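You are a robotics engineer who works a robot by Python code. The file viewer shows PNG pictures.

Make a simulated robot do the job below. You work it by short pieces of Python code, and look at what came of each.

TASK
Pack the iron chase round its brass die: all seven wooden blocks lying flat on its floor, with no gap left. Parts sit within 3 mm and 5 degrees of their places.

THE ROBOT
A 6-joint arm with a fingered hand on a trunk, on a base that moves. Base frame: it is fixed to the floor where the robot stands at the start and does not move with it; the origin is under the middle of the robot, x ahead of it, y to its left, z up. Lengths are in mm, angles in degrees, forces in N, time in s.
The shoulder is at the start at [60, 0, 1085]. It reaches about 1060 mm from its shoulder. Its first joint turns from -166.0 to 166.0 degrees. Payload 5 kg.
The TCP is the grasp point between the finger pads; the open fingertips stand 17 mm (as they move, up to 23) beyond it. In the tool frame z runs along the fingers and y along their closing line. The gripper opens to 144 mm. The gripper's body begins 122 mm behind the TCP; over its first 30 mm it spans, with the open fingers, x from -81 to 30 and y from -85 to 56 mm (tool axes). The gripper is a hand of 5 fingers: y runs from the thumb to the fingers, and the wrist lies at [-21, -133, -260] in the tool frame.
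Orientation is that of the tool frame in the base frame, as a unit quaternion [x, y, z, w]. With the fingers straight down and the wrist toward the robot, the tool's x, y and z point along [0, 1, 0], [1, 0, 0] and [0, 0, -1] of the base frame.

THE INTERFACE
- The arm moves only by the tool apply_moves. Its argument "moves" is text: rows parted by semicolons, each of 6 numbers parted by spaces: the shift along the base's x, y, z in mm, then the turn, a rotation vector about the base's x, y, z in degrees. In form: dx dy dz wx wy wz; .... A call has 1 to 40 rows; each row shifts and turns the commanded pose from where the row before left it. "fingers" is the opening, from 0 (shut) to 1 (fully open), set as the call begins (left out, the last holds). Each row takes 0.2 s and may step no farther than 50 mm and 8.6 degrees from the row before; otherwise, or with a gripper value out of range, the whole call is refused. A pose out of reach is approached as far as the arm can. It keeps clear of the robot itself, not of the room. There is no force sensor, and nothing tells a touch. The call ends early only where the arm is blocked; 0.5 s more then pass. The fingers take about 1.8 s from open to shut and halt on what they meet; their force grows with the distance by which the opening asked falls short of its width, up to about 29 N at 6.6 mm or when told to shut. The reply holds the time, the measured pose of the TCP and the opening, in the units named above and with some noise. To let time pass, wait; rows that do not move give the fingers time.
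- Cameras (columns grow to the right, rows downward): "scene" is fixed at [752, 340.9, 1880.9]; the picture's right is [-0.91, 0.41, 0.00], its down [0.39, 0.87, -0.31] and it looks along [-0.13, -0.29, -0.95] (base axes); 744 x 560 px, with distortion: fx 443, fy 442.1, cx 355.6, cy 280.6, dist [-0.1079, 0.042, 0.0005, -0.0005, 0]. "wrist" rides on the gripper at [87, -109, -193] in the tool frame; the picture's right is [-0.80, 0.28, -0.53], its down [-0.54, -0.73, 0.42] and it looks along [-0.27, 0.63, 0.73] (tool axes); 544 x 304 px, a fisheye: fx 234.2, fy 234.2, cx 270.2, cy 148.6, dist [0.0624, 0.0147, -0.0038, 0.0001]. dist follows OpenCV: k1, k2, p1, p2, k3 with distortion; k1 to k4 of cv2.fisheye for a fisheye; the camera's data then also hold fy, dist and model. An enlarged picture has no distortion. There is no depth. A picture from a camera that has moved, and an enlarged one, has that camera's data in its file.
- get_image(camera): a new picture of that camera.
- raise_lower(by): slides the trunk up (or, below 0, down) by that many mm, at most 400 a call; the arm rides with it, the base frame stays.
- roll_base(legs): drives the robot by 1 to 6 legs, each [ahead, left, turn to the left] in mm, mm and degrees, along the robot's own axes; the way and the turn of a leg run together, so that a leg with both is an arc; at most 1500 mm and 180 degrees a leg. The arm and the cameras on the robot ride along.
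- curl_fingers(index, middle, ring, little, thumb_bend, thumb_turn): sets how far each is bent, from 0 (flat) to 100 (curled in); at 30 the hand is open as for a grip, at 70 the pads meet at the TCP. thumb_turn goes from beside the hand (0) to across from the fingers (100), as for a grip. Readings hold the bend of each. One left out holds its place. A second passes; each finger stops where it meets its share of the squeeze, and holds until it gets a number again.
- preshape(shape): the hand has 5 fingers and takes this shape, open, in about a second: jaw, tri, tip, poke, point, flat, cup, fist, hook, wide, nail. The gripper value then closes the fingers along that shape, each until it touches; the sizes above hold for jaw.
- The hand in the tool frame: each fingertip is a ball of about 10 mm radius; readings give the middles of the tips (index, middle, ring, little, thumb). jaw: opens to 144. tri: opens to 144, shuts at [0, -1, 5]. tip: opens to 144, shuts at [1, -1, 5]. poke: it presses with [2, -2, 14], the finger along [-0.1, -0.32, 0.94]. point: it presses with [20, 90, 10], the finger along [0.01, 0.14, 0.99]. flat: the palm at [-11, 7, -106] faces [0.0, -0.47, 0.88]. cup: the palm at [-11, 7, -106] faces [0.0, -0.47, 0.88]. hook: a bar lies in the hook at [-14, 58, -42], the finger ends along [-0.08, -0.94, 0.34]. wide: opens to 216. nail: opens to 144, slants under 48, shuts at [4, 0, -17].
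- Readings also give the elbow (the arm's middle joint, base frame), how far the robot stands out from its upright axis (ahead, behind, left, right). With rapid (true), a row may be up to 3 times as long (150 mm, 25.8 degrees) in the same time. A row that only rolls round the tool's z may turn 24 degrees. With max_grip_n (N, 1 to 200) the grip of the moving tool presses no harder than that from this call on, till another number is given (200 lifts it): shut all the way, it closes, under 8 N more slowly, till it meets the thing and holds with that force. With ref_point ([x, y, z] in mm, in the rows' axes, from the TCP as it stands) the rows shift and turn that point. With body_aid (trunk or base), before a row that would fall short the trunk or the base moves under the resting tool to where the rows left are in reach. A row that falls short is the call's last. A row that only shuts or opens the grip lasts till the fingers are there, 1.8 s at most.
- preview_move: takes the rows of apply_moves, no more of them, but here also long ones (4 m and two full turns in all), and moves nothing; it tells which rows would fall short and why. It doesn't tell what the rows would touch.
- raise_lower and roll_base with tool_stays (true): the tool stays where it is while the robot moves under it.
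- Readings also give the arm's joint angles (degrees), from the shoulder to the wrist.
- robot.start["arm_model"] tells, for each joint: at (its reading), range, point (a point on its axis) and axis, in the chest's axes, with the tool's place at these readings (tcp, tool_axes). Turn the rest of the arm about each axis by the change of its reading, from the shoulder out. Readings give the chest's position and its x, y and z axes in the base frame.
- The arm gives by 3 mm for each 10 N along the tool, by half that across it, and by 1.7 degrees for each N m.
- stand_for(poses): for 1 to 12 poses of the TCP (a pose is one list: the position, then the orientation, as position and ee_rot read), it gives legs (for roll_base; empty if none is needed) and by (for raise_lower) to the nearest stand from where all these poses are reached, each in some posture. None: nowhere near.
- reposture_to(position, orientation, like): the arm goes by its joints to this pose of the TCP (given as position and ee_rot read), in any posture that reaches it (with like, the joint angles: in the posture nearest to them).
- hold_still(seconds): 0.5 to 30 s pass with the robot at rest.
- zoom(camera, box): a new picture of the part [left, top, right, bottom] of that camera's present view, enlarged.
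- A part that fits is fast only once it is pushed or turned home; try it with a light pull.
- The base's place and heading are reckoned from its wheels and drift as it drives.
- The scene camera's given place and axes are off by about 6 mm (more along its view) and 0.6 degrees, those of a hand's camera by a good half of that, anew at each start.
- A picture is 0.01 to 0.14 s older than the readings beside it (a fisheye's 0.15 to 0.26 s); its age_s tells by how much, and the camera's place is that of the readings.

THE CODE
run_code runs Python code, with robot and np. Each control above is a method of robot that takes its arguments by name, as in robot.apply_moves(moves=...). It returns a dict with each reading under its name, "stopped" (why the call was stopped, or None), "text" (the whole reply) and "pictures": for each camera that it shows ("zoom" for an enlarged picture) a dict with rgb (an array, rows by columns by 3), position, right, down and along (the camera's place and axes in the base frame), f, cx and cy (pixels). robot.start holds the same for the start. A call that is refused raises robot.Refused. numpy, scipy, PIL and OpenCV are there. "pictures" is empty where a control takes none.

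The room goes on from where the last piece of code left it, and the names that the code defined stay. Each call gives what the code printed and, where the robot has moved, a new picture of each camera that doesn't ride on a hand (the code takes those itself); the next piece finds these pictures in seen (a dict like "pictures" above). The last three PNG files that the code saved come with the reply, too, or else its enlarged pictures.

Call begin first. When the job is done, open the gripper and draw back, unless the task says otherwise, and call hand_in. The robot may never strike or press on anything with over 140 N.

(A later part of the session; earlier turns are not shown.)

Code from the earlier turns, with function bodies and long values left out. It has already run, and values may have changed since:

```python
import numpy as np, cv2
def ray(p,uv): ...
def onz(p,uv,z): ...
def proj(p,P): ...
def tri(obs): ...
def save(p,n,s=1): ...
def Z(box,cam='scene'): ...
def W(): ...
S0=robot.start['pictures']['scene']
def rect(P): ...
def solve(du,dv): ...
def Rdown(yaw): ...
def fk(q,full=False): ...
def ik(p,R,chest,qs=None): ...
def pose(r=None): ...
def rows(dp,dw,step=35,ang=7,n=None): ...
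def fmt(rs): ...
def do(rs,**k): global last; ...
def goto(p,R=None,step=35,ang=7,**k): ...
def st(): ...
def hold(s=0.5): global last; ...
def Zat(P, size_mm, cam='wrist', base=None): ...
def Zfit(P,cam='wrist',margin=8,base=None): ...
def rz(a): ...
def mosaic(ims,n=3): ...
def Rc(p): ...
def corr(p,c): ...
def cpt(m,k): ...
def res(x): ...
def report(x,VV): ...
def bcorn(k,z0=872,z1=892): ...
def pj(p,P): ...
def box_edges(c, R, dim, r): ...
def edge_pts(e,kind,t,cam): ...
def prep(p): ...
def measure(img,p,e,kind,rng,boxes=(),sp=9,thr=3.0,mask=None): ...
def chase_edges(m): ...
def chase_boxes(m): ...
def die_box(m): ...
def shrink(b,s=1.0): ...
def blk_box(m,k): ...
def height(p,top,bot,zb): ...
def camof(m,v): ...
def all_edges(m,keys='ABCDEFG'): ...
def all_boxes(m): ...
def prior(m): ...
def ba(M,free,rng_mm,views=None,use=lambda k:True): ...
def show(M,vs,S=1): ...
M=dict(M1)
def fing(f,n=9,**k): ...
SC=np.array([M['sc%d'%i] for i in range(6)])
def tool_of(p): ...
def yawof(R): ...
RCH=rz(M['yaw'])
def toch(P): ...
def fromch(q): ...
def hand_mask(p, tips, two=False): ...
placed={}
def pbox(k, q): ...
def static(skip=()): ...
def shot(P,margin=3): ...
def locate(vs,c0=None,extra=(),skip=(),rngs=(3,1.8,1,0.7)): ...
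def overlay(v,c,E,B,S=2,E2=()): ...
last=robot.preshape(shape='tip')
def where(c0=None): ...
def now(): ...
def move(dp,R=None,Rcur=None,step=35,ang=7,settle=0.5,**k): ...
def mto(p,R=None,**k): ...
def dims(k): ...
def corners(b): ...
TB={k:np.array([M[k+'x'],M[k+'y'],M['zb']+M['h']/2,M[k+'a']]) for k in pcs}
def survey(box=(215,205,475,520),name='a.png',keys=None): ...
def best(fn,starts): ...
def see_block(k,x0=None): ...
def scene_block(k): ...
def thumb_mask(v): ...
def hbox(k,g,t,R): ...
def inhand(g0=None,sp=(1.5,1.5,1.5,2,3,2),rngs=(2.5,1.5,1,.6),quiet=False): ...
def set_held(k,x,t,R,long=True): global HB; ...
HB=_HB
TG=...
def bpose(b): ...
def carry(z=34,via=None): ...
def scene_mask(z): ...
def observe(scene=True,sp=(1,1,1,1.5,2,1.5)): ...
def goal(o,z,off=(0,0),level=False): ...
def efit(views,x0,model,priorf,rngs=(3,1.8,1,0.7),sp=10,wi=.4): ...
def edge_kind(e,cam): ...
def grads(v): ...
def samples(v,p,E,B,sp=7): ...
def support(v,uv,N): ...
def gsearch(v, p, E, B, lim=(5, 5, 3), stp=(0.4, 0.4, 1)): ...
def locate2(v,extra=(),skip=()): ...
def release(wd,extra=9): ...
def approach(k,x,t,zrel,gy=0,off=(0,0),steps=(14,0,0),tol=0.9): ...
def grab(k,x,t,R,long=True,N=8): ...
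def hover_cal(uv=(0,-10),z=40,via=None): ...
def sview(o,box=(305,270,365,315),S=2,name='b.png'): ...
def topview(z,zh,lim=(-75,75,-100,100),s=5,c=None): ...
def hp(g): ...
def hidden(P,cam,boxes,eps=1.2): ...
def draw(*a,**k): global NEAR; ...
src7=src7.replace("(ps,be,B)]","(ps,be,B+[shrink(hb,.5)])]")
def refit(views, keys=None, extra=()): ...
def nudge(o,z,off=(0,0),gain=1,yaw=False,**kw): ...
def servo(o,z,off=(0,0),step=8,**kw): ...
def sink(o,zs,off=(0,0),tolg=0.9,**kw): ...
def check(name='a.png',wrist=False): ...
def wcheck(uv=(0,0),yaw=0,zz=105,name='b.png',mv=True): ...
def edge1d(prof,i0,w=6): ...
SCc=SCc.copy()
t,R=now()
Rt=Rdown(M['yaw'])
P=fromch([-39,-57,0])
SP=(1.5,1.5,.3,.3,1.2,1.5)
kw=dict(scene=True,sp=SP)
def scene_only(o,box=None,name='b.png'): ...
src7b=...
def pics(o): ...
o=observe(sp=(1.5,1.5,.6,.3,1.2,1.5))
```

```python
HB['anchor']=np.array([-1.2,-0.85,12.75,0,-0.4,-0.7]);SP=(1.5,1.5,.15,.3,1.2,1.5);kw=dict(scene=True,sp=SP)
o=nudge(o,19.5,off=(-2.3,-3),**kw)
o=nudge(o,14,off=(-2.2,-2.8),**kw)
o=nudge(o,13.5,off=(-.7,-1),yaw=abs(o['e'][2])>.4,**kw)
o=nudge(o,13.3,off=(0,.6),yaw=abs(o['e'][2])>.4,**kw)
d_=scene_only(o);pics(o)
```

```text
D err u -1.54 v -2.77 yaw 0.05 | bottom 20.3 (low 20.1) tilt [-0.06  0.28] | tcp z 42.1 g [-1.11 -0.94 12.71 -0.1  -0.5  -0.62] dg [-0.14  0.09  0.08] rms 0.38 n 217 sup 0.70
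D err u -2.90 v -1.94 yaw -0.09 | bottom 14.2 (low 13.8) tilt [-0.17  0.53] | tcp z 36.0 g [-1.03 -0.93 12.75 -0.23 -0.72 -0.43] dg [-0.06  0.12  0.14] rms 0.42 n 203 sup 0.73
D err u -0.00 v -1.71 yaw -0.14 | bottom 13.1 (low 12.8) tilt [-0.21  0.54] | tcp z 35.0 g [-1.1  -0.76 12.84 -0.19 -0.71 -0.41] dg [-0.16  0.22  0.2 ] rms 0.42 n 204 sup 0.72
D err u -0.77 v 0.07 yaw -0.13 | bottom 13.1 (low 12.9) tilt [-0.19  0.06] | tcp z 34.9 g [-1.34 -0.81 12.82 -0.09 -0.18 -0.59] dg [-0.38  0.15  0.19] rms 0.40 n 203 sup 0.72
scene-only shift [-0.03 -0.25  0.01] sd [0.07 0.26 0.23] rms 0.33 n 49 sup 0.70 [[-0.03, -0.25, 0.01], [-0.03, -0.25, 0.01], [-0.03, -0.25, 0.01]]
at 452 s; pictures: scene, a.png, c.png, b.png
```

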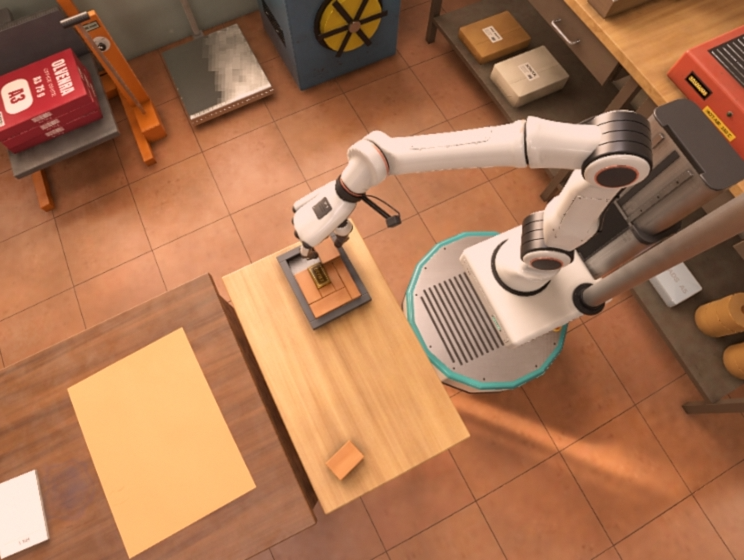

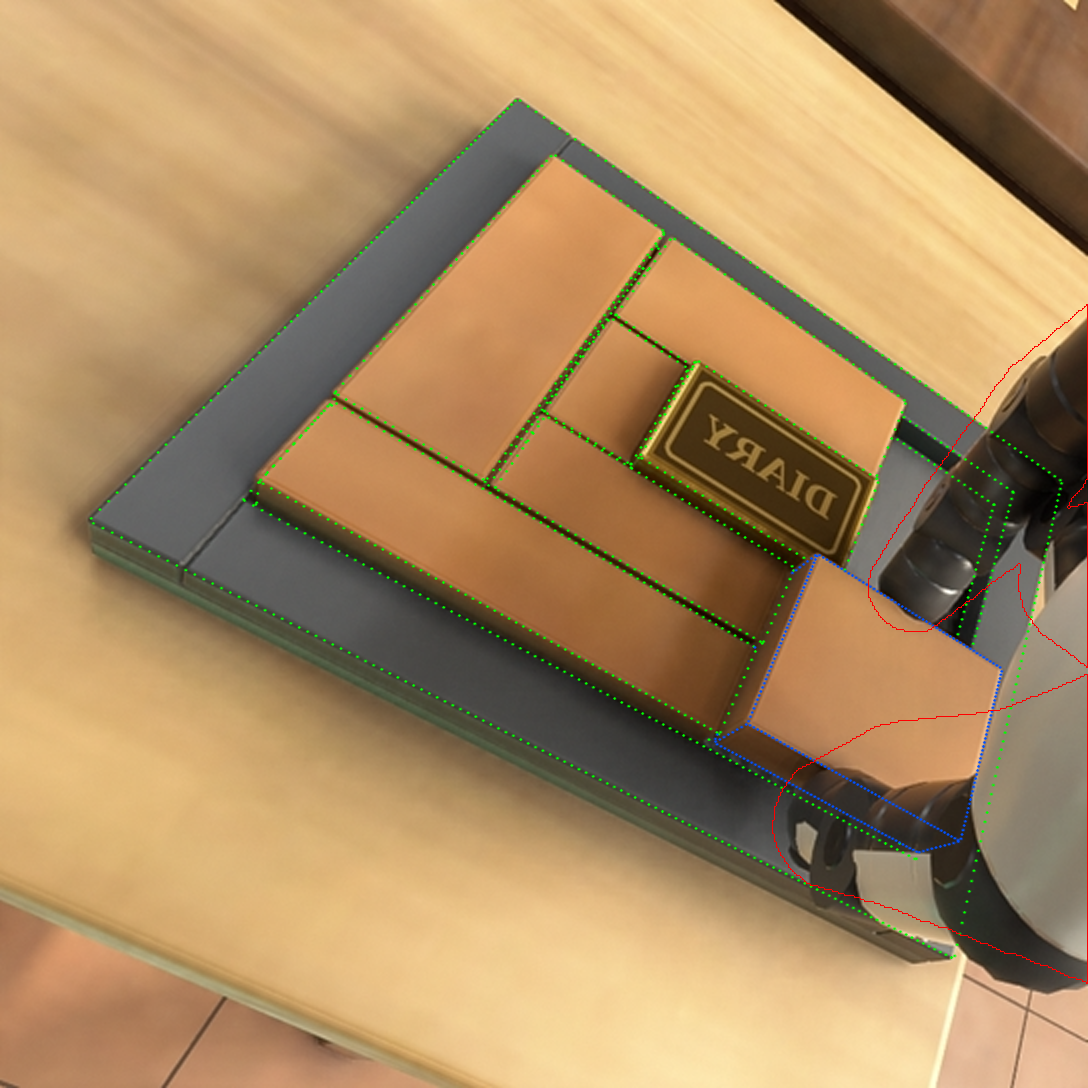

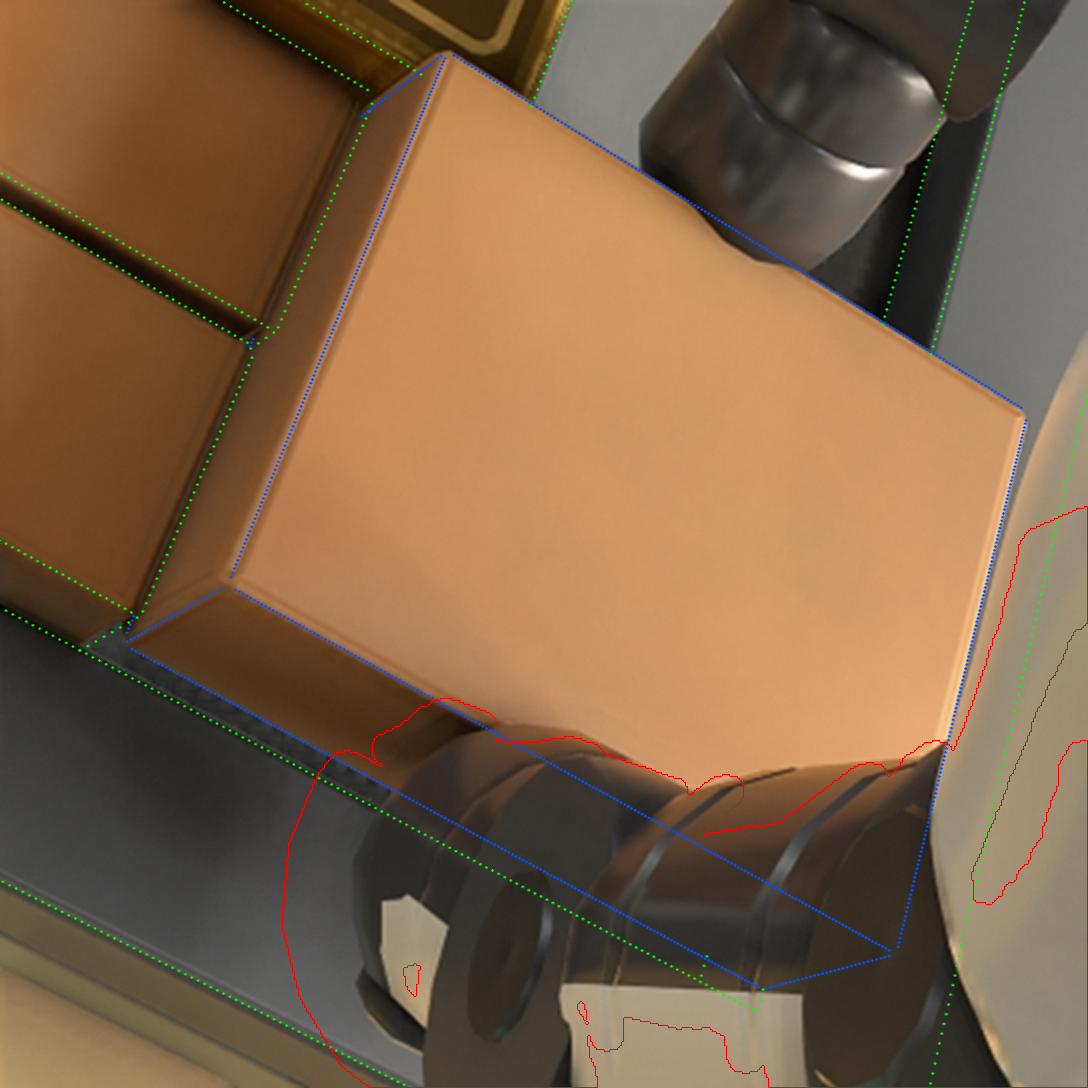

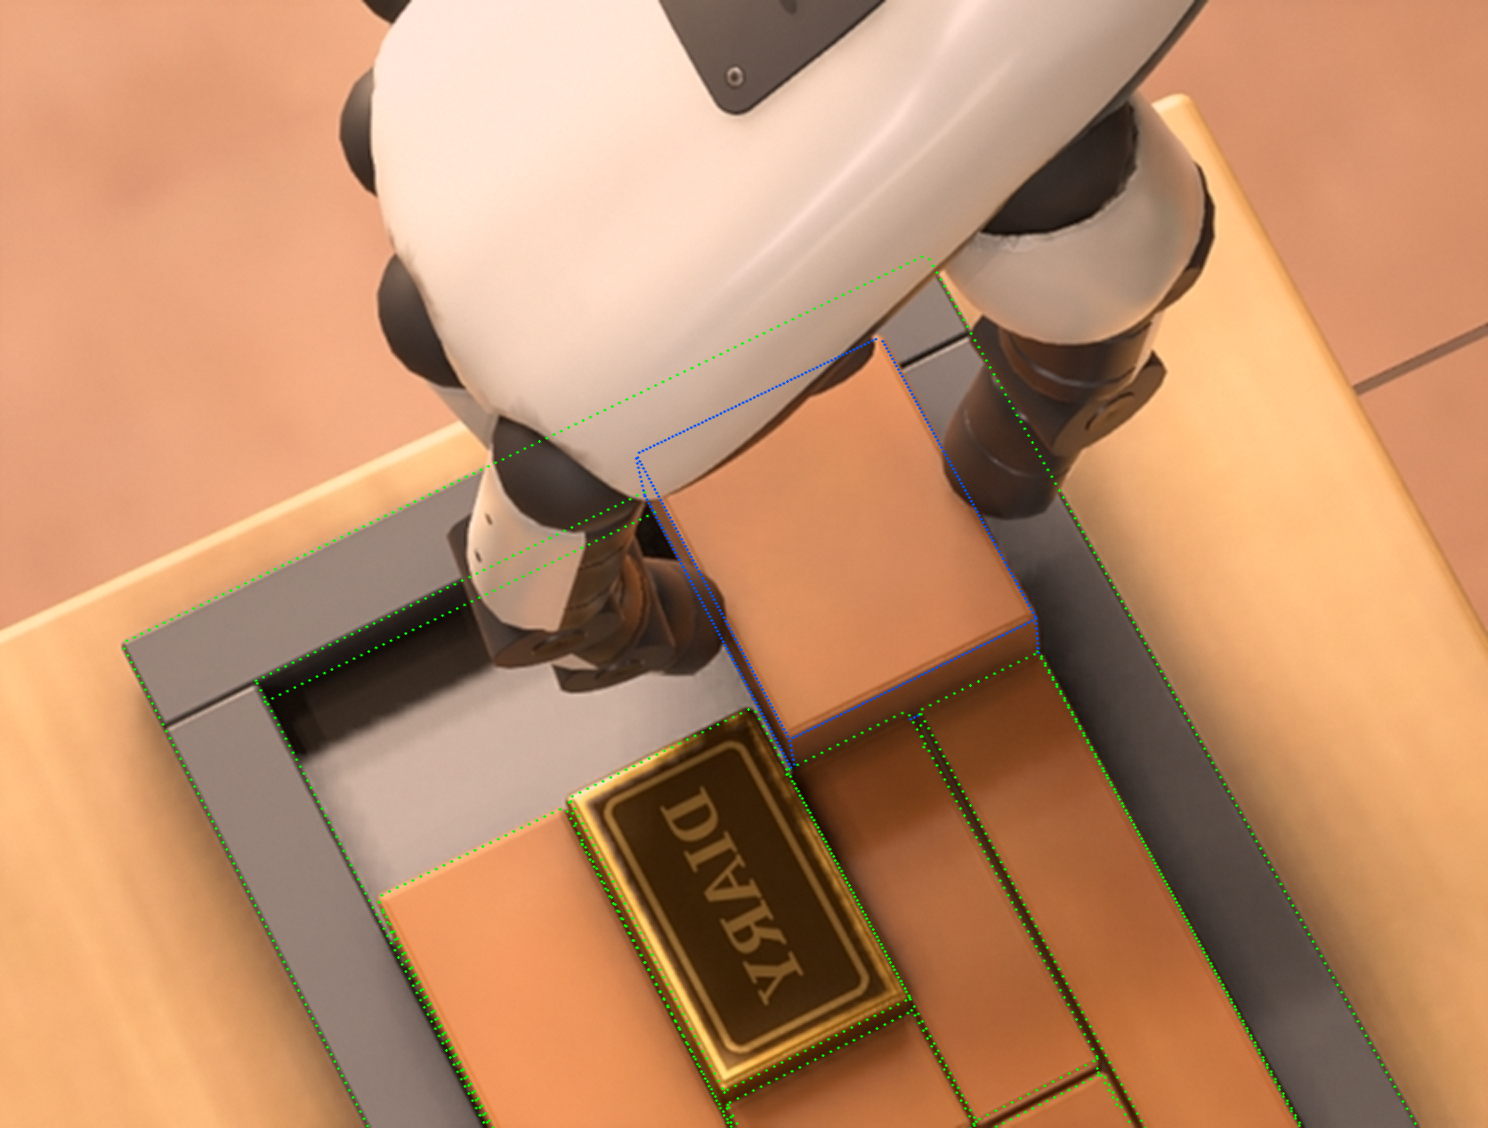

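```python
placed['B'][1]=12.4;placed['A'][1]=30.5
o=nudge(o,12,off=(0.3,0),**kw)
o=sink(o,[9.5,7.5,6.2],off=(0.2,-0.1),**kw);print(last['fingertips'])
pics(o)
```

```text
D err u 0.68 v 0.00 yaw 0.23 | bottom 12.5 (low 12.2) tilt [-0.13  0.39] | tcp z 34.3 g [-1.48 -1.04 12.8  -0.03 -0.47 -0.86] dg [-0.27  0.08  0.1 ] rms 0.44 n 202 sup 0.71
D err u 0.58 v -0.06 yaw 0.02 | bottom 10.3 (low 10.2) tilt [-0.11 -0.26] | tcp z 32.2 g [-1.32 -1.17 12.79 -0.05  0.13 -0.61] dg [ 0.19 -0.02 -0.04] rms 0.40 n 199 sup 0.74
D err u 0.36 v -0.04 yaw -0.14 | bottom 7.7 (low 7.6) tilt [-0.14 -0.1 ] | tcp z 29.5 g [-1.31 -1.04 12.74 -0.03 -0.04 -0.44] dg [ 0.48  0.2  -0.  ] rms 0.37 n 198 sup 0.70
D err u 0.51 v -0.11 yaw 0.05 | bottom 6.4 (low 6.0) tilt [-0.02 -0.71] | tcp z 28.2 g [-1.15 -1.22 12.78 -0.01  0.6  -0.63] dg [0.58 0.03 0.02] rms 0.40 n 202 sup 0.69
[[-0.1, 30.5, 5.8], [-12.1, -2.7, -83.5], [-35.0, -6.2, -93.0], [-53.3, -8.0, -100.3], [0.0, -33.6, 4.4]]
at 460 s; pictures: scene, a.png, c.png, b.png
```

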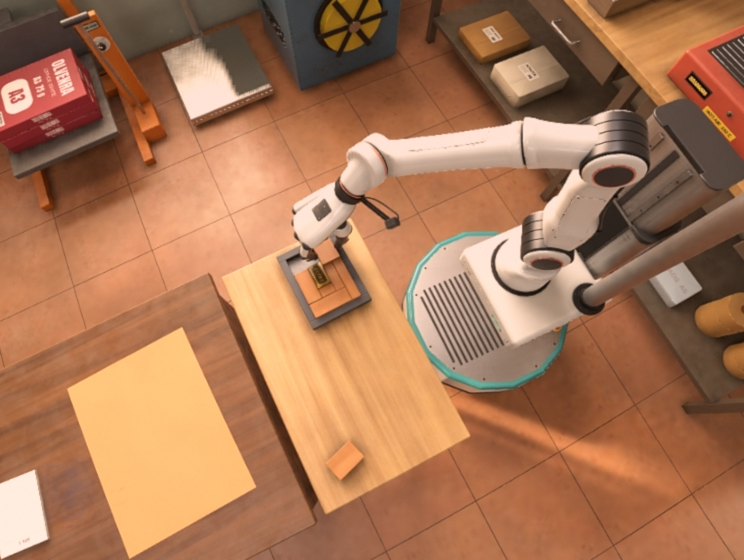

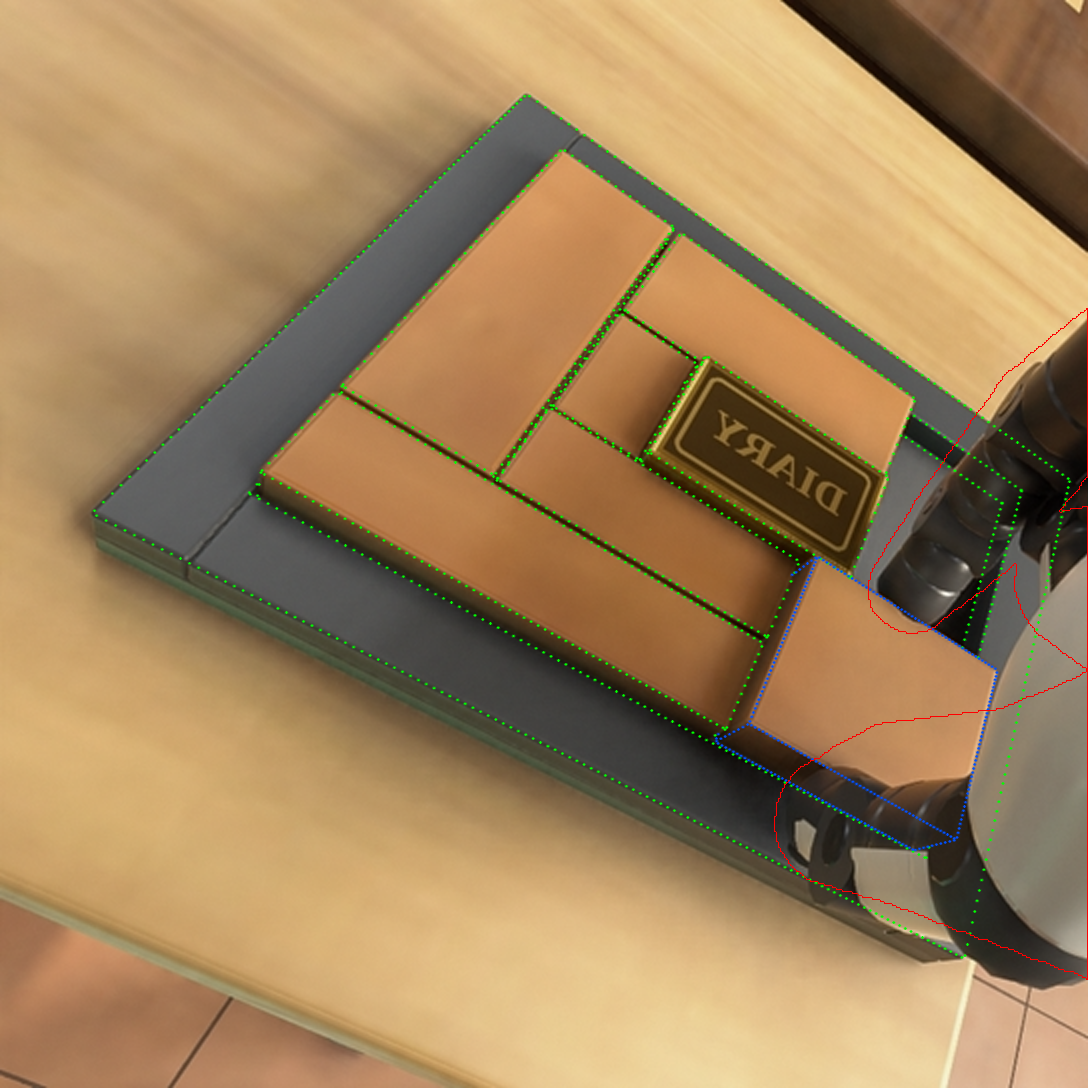

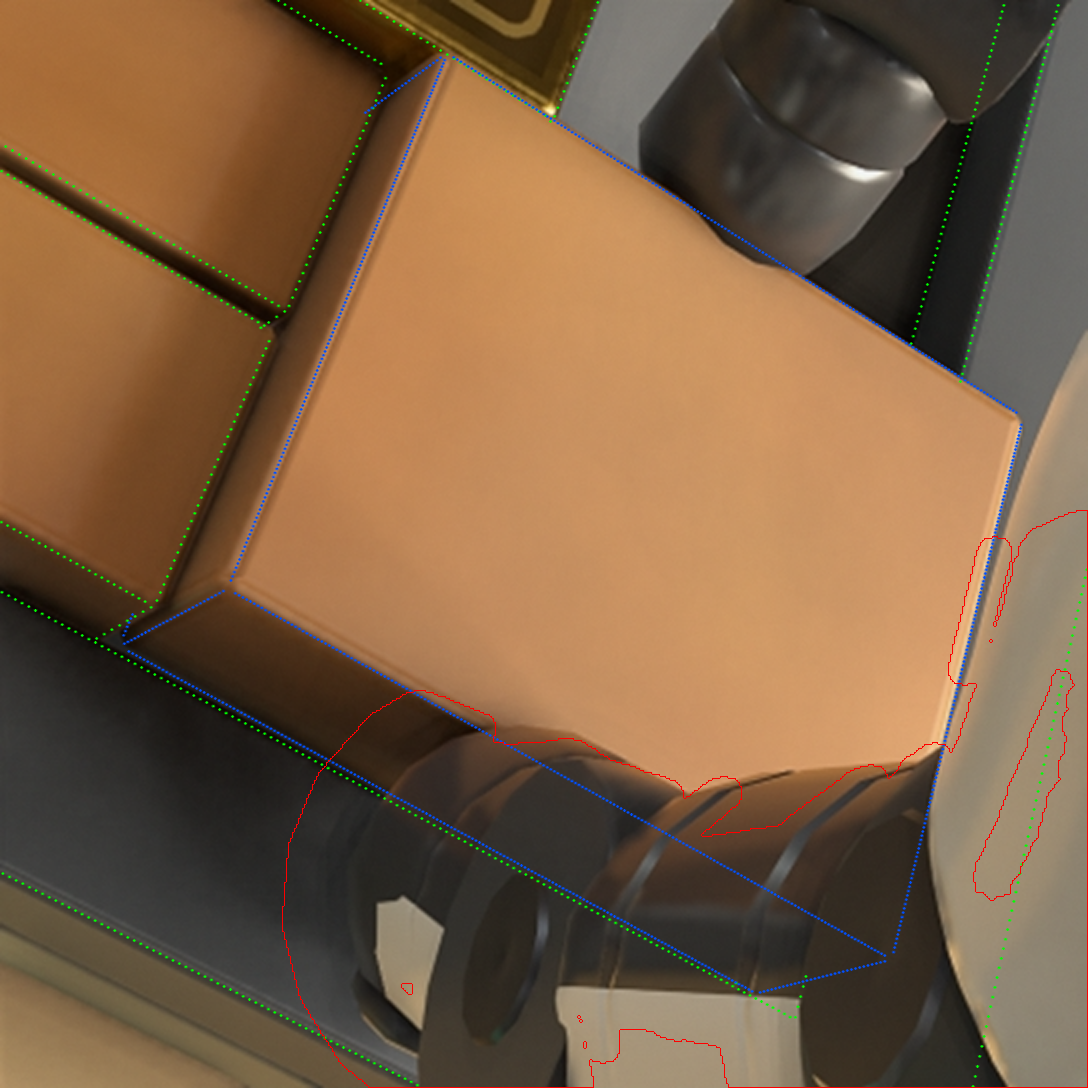

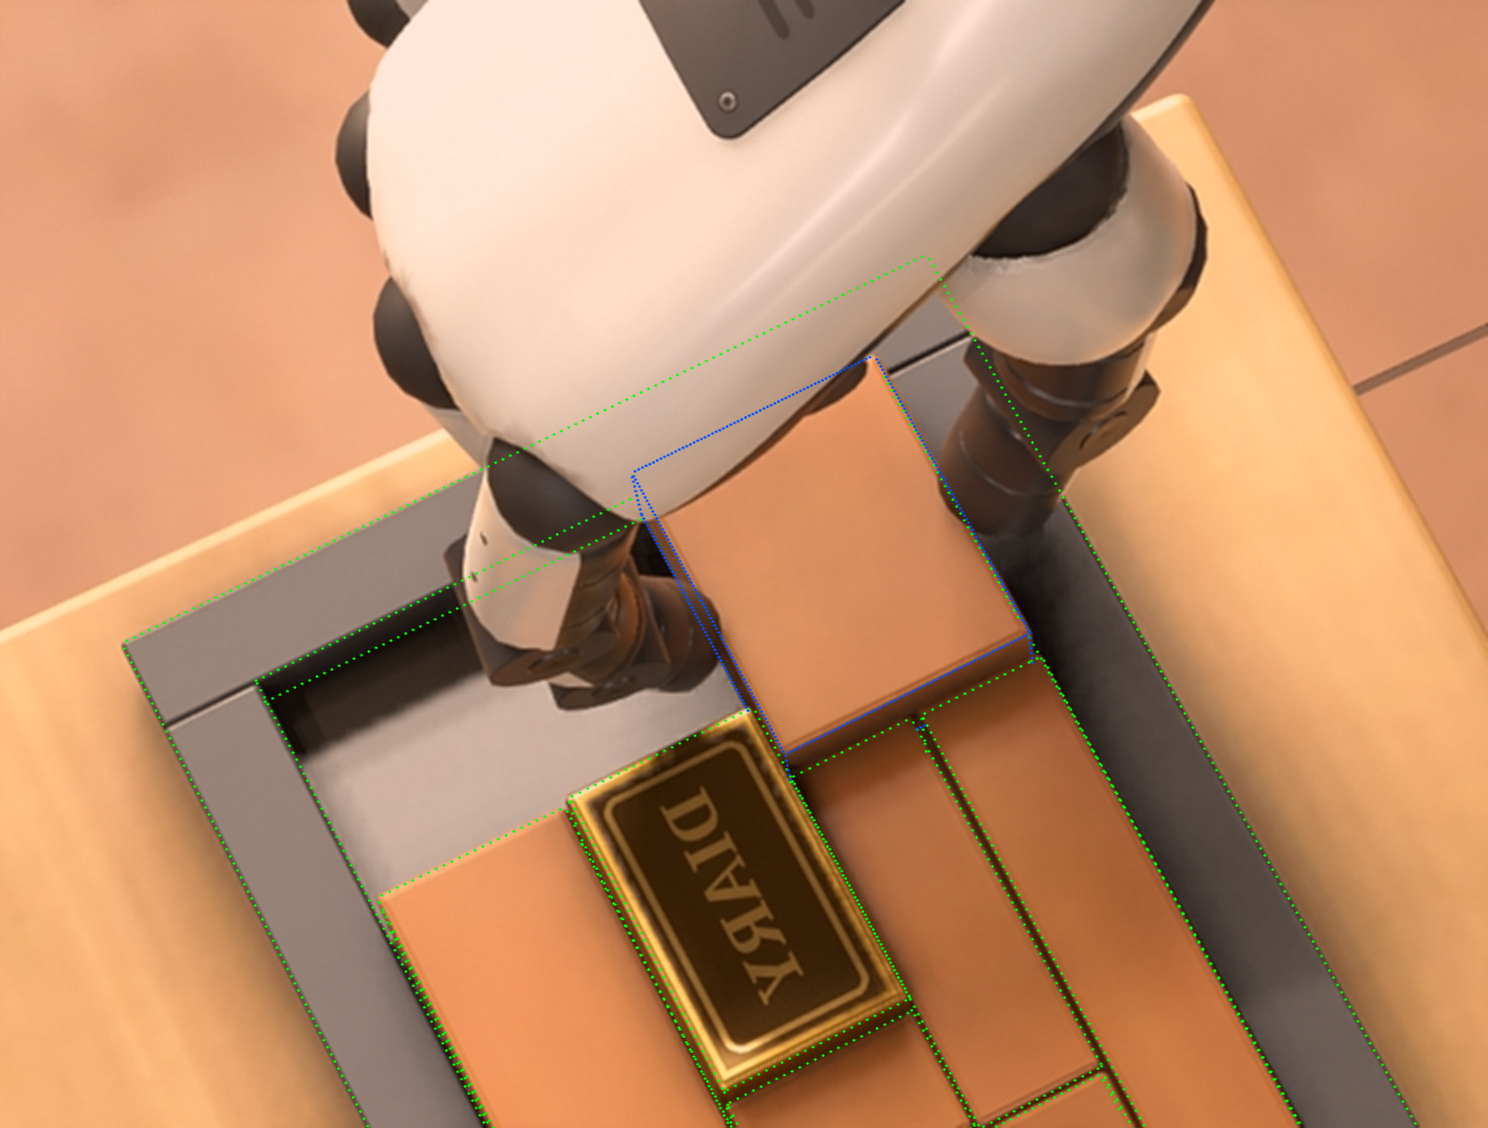

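```python
o=nudge(o,6.2,off=(-0.4,-0.3),**kw)
release(46.9,extra=7)
move([0,0,75],step=8)
placed['D']=np.array(TG['D'])+o['e']
fing((70.5+20)/144,6)
vw,pw=wcheck(uv=(10,-35),zz=95)
z=check()
```

```text
D err u -0.31 v -0.21 yaw 0.38 | bottom 5.7 (low 5.4) tilt [-0.21  0.46] | tcp z 27.5 g [-1.22 -0.89 12.75 -0.11 -0.59 -0.99] dg [ 0.79 -0.63 -0.17] rms 0.37 n 199 sup 0.70
released 52.3 [-0.4, 37.0, 5.7] [0.7, -37.8, 4.6]
E [ 6.1 35.3  0. ] vs target [ 0.1 -0.5  0. ] sd [2. 2. 2.] rms 0.00 n 3
B [-23.3   12.4   90.05] vs target [0.3  0.4  0.05] sd [2. 2. 2.] rms 0.00 n 3
F [41.77  4.85 89.43] vs target [-0.03 -1.15 -0.57] sd [0.18 0.2  0.43] rms 0.06 n 18
C [12.43 65.5  -0.37] vs target [ 0.53  0.2  -0.37] sd [0.19 0.13 0.27] rms 0.11 n 23
A [-47.39  30.51  89.63] vs target [ 0.71  0.51 -0.37] sd [0.27 0.13 0.47] rms 0.06 n 29
D [-36.21 -54.02  90.01] vs target [-0.26 -0.72  0.01] sd [0.14 0.14 0.43] rms 0.20 n 29
E [ 6.1 35.3  0. ] vs target [ 0.1 -0.5  0. ] sd [2. 2. 2.] rms 0.00 n 3
B [-23.3   12.4   90.05] vs target [0.3  0.4  0.05] sd [2. 2. 2.] rms 0.00 n 3
F [42.15  4.76 89.47] vs target [ 0.35 -1.24 -0.53] sd [0.11 0.12 0.26] rms 0.18 n 30
C [12.86 65.71 -0.09] vs target [ 0.96  0.41 -0.09] sd [0.11 0.28 0.44] rms 0.07 n 34
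A [-47.56  30.42  89.86] vs target [ 0.54  0.42 -0.14] sd [0.11 0.3  0.21] rms 0.04 n 33
D [-36.05 -54.42  90.21] vs target [-0.1  -1.12  0.21] sd [0.08 0.11 0.26] rms 0.25 n 57
at 471 s; pictures: scene, b.png, a.png
```

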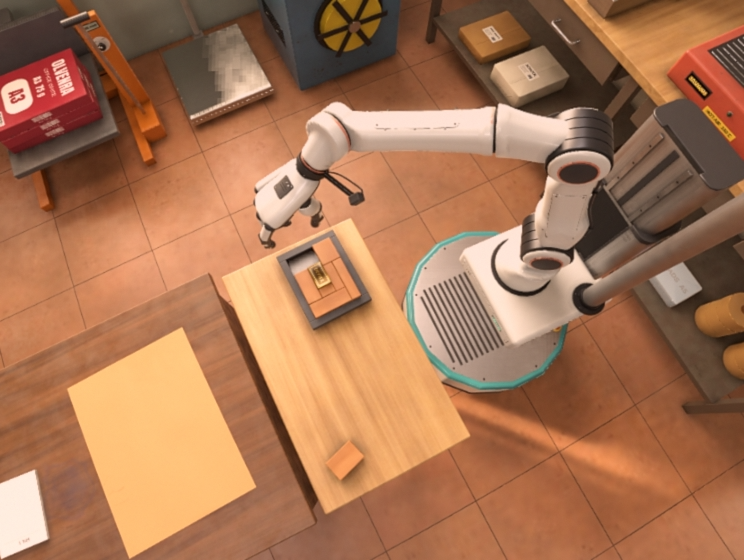

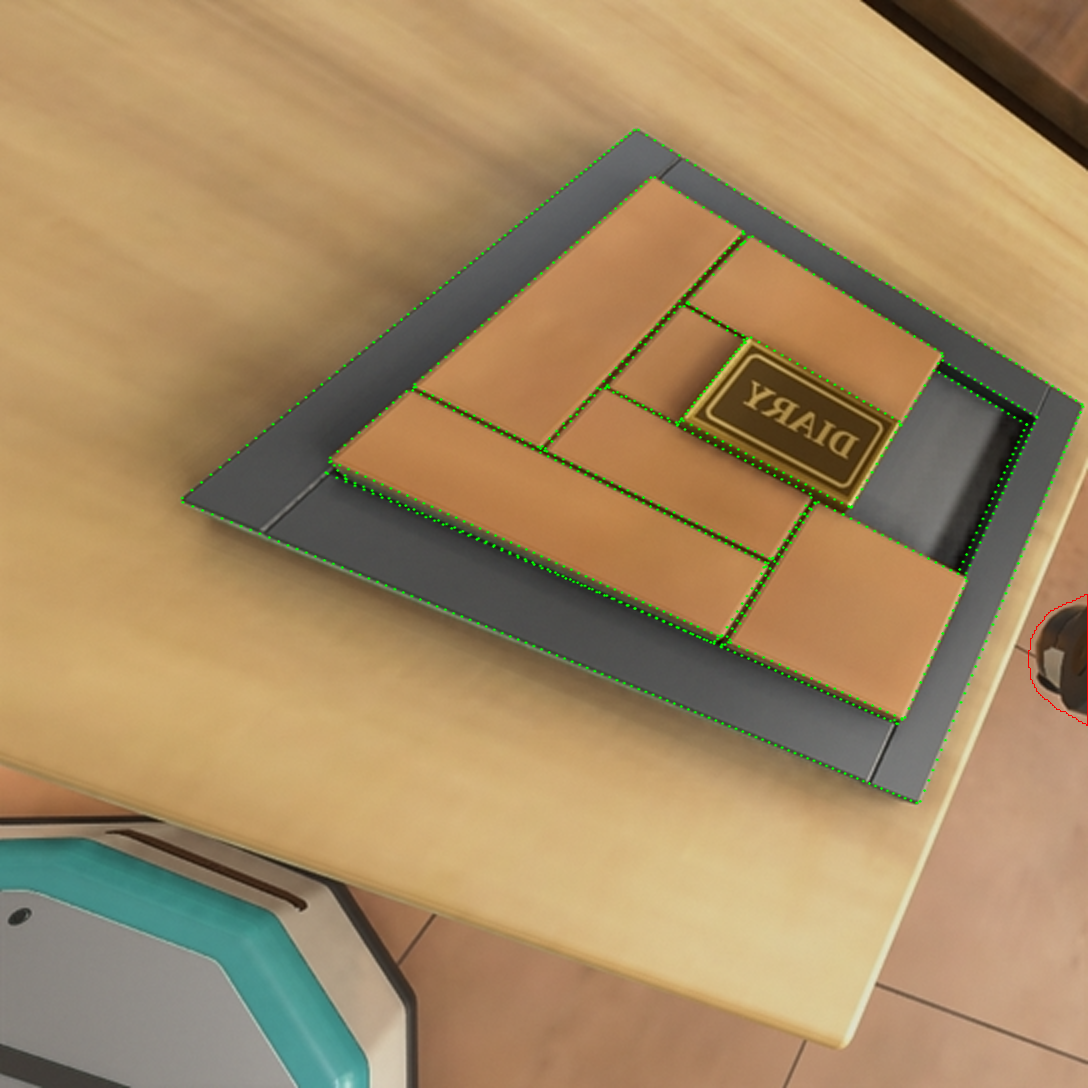

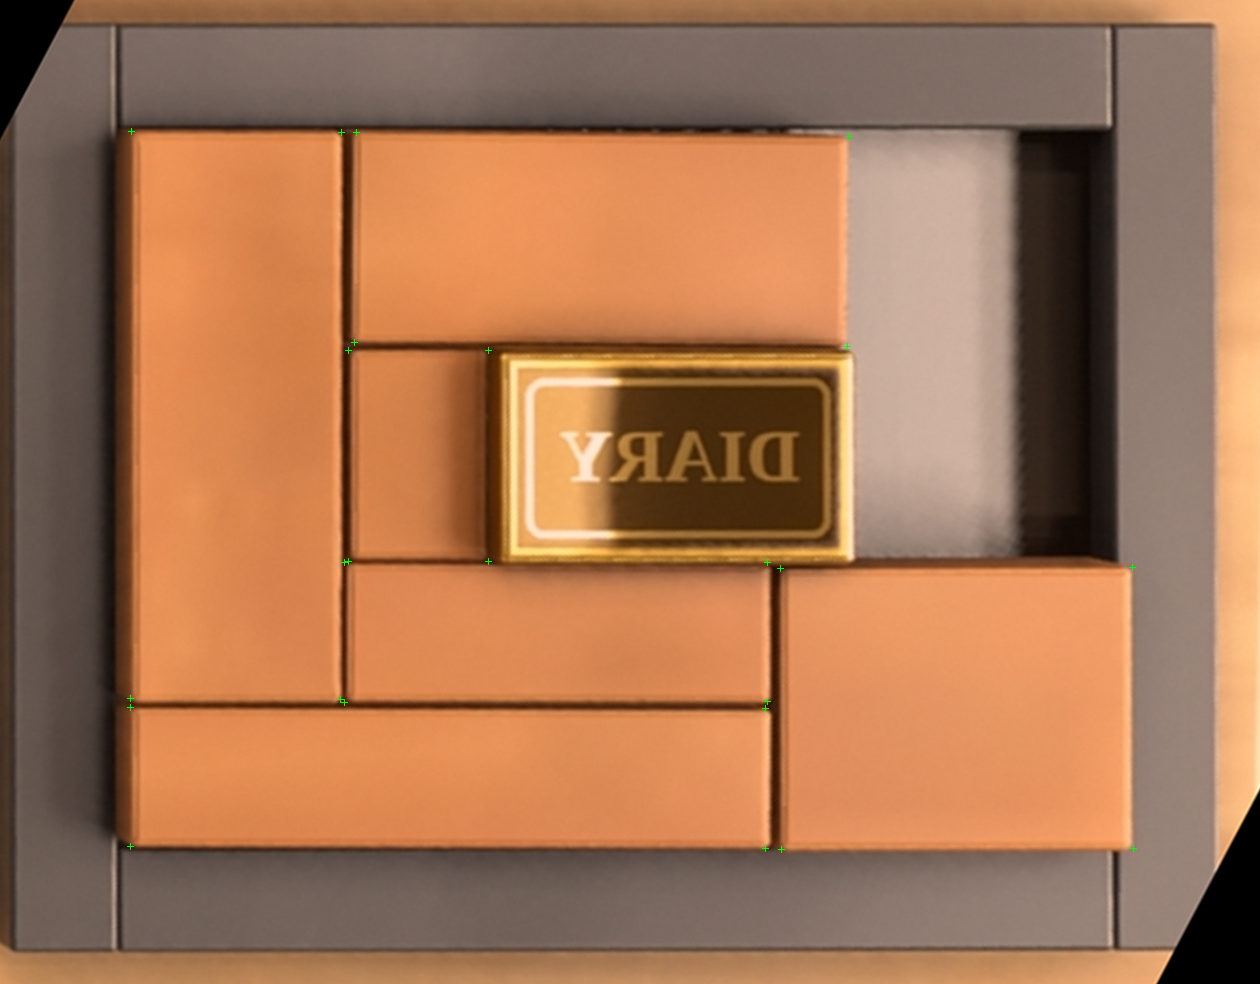

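```python
placed.update(A=np.array([-47.5,30.45,89.8]),B=np.array([-23.3,12.0,90.05]),C=np.array([12.7,65.6,-.15]),F=np.array([41.95,4.8,89.45]),D=np.array([-36.15,-54.2,90.1]))
TG['G']=(23.8,-59.4,0)
mto([740,150,990],Rdown(10),settle=0)
mto([800,370,965],Rdown(18),settle=0)
mto(TB['G'][:3]+[0,0,60],Rdown(TB['G'][3]));st()
x,t,R,v=see_block('G')
x,t,R,v=approach('G',x,t,12.8,steps=(30,15,4,0,0,0),tol=0.7)
gpre=(x[:3]-t)@R
grab('G',x,t,R)
```

```text
pos [818.4 401.4 928. ] yaw 20.11 z [0.0023, 0.0033, -1.0] w 90.2 q [-19.4, 16.3, 0.0, 91.5, -9.6, 40.6, -11.6]
block G [814.39 403.72 871.6   19.9 ] sd [0.18 0.07 0.33 0.15] rms 0.30 n 154 | in tool [ 3.34 -1.45 56.11] dyaw -0.20
block G [813.41 404.36 871.47  19.84] sd [0.18 0.08 0.32 0.15] rms 0.31 n 144 | in tool [-0.66 -0.43 45.61] dyaw -0.23
block G [815.09 403.52 870.03  19.46] sd [0.19 0.08 0.3  0.15] rms 0.27 n 146 | in tool [ 1.2   0.21 27.71] dyaw -0.03
block G [815.28 403.61 869.88  19.94] sd [0.19 0.08 0.29 0.15] rms 0.26 n 148 | in tool [-0.62  1.12 17.35] dyaw 0.46
block G [816.87 404.11 869.12  20.03] sd [0.18 0.08 0.28 0.16] rms 0.24 n 142 | in tool [ 0.47 -0.35 12.92] dyaw 0.45
held [ 0.47 -0.35 12.92 -0.04 -0.05 -0.45]
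width 64.9 [0.3, 44.4, 5.5] [-0.3, -44.1, 4.6]
inhand [ 0.26  0.63 12.63 -0.36  0.17 -0.56] sd [0.16 0.22 0.39 0.33 0.43 0.17] rms 0.32 n 148 w 64.9
inhand [ 0.16  0.98 13.23 -0.99  0.44 -0.46] sd [0.15 0.2  0.36 0.33 0.45 0.17] rms 0.25 n 148 w 64.8
at 488 s; pictures: scene, a.png
```

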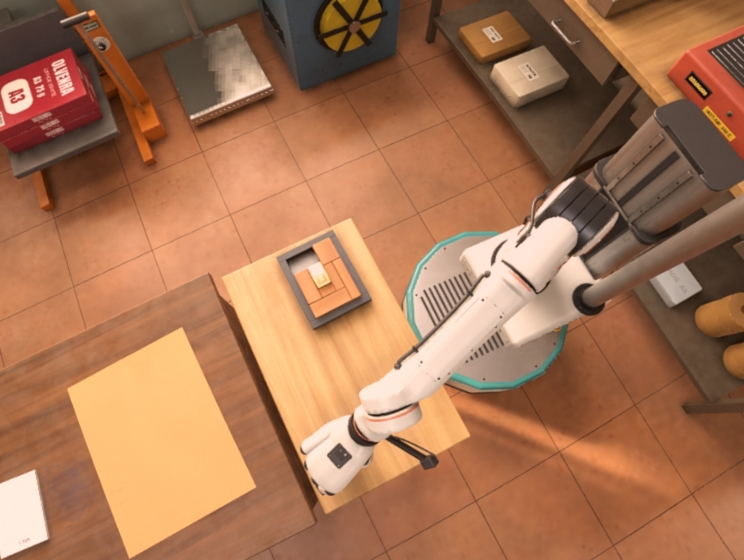

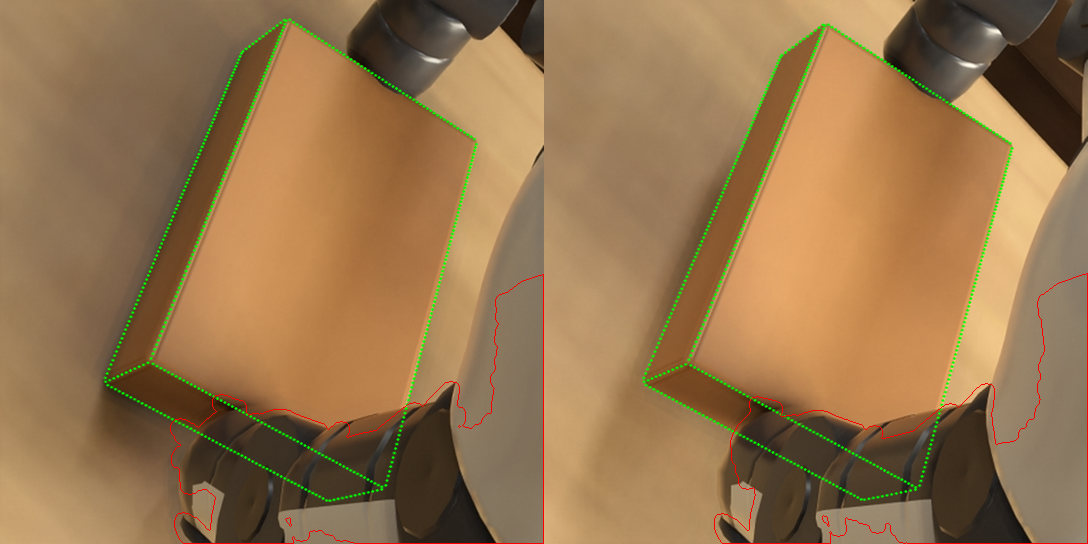

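```python
t,R=now();move([0,0,965-t[2]],step=15,settle=0)
Rt=Rdown(M['yaw']);P=fromch([26,-62,0]);P[2]=965;mto(P,Rt,step=25,ang=6)
mto(fromch([26,-62,40+9])-Rt@HB['g'][:3],Rt,step=12,settle=2)
SBOX=[255,222,359,301]
HB['anchor']=np.array([0.1,0.9,13.2,-0.6,0.2,-0.5])
o=observe(sp=(1.5,1.5,.5,.5,1.2,1.5));d_=scene_only(o)
HB['anchor']=HB['g'].copy();SP=(1.5,1.5,.15,.3,1.2,1.5);kw=dict(scene=True,sp=SP)
HB['comp']=np.array([-4.5+HB['g'][3],0,0])
o=servo(o,31,off=(2.5,-3),**kw);d_=scene_only(o);pics(o)
```

```text
G err u 0.93 v -2.38 yaw 0.62 | bottom 39.4 (low 38.5) tilt [-1.26 -0.47] | tcp z 61.8 g [-0.03  1.02 13.37 -1.04  0.34 -0.46] dg [-0.24  0.29  0.51] rms 0.53 n 205 sup 0.74
scene-only shift [ 0.1  -0.18 -0.47] sd [0.07 0.09 0.19] rms 0.66 n 93 sup 0.63 [[0.15, -0.14, -0.35], [0.86, -0.05, -0.33], [0.1, -0.18, -0.47]]
G err u 3.17 v -3.52 yaw 0.17 | bottom 30.8 (low 27.8) tilt [ 4.28 -0.83] | tcp z 53.4 g [ 0.01  1.19 13.58 -1.13  0.73 -0.71] dg [-0.1   0.21  0.21] rms 0.53 n 204 sup 0.75
scene-only shift [ 0.52  0.03 -0.41] sd [0.07 0.09 0.19] rms 0.70 n 89 sup 0.65 [[0.52, 0.03, -0.41], [0.63, -0.01, -0.22], [-0.56, 0.05, -0.51]]
at 500 s; pictures: scene, a.png, c.png, b.png
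```

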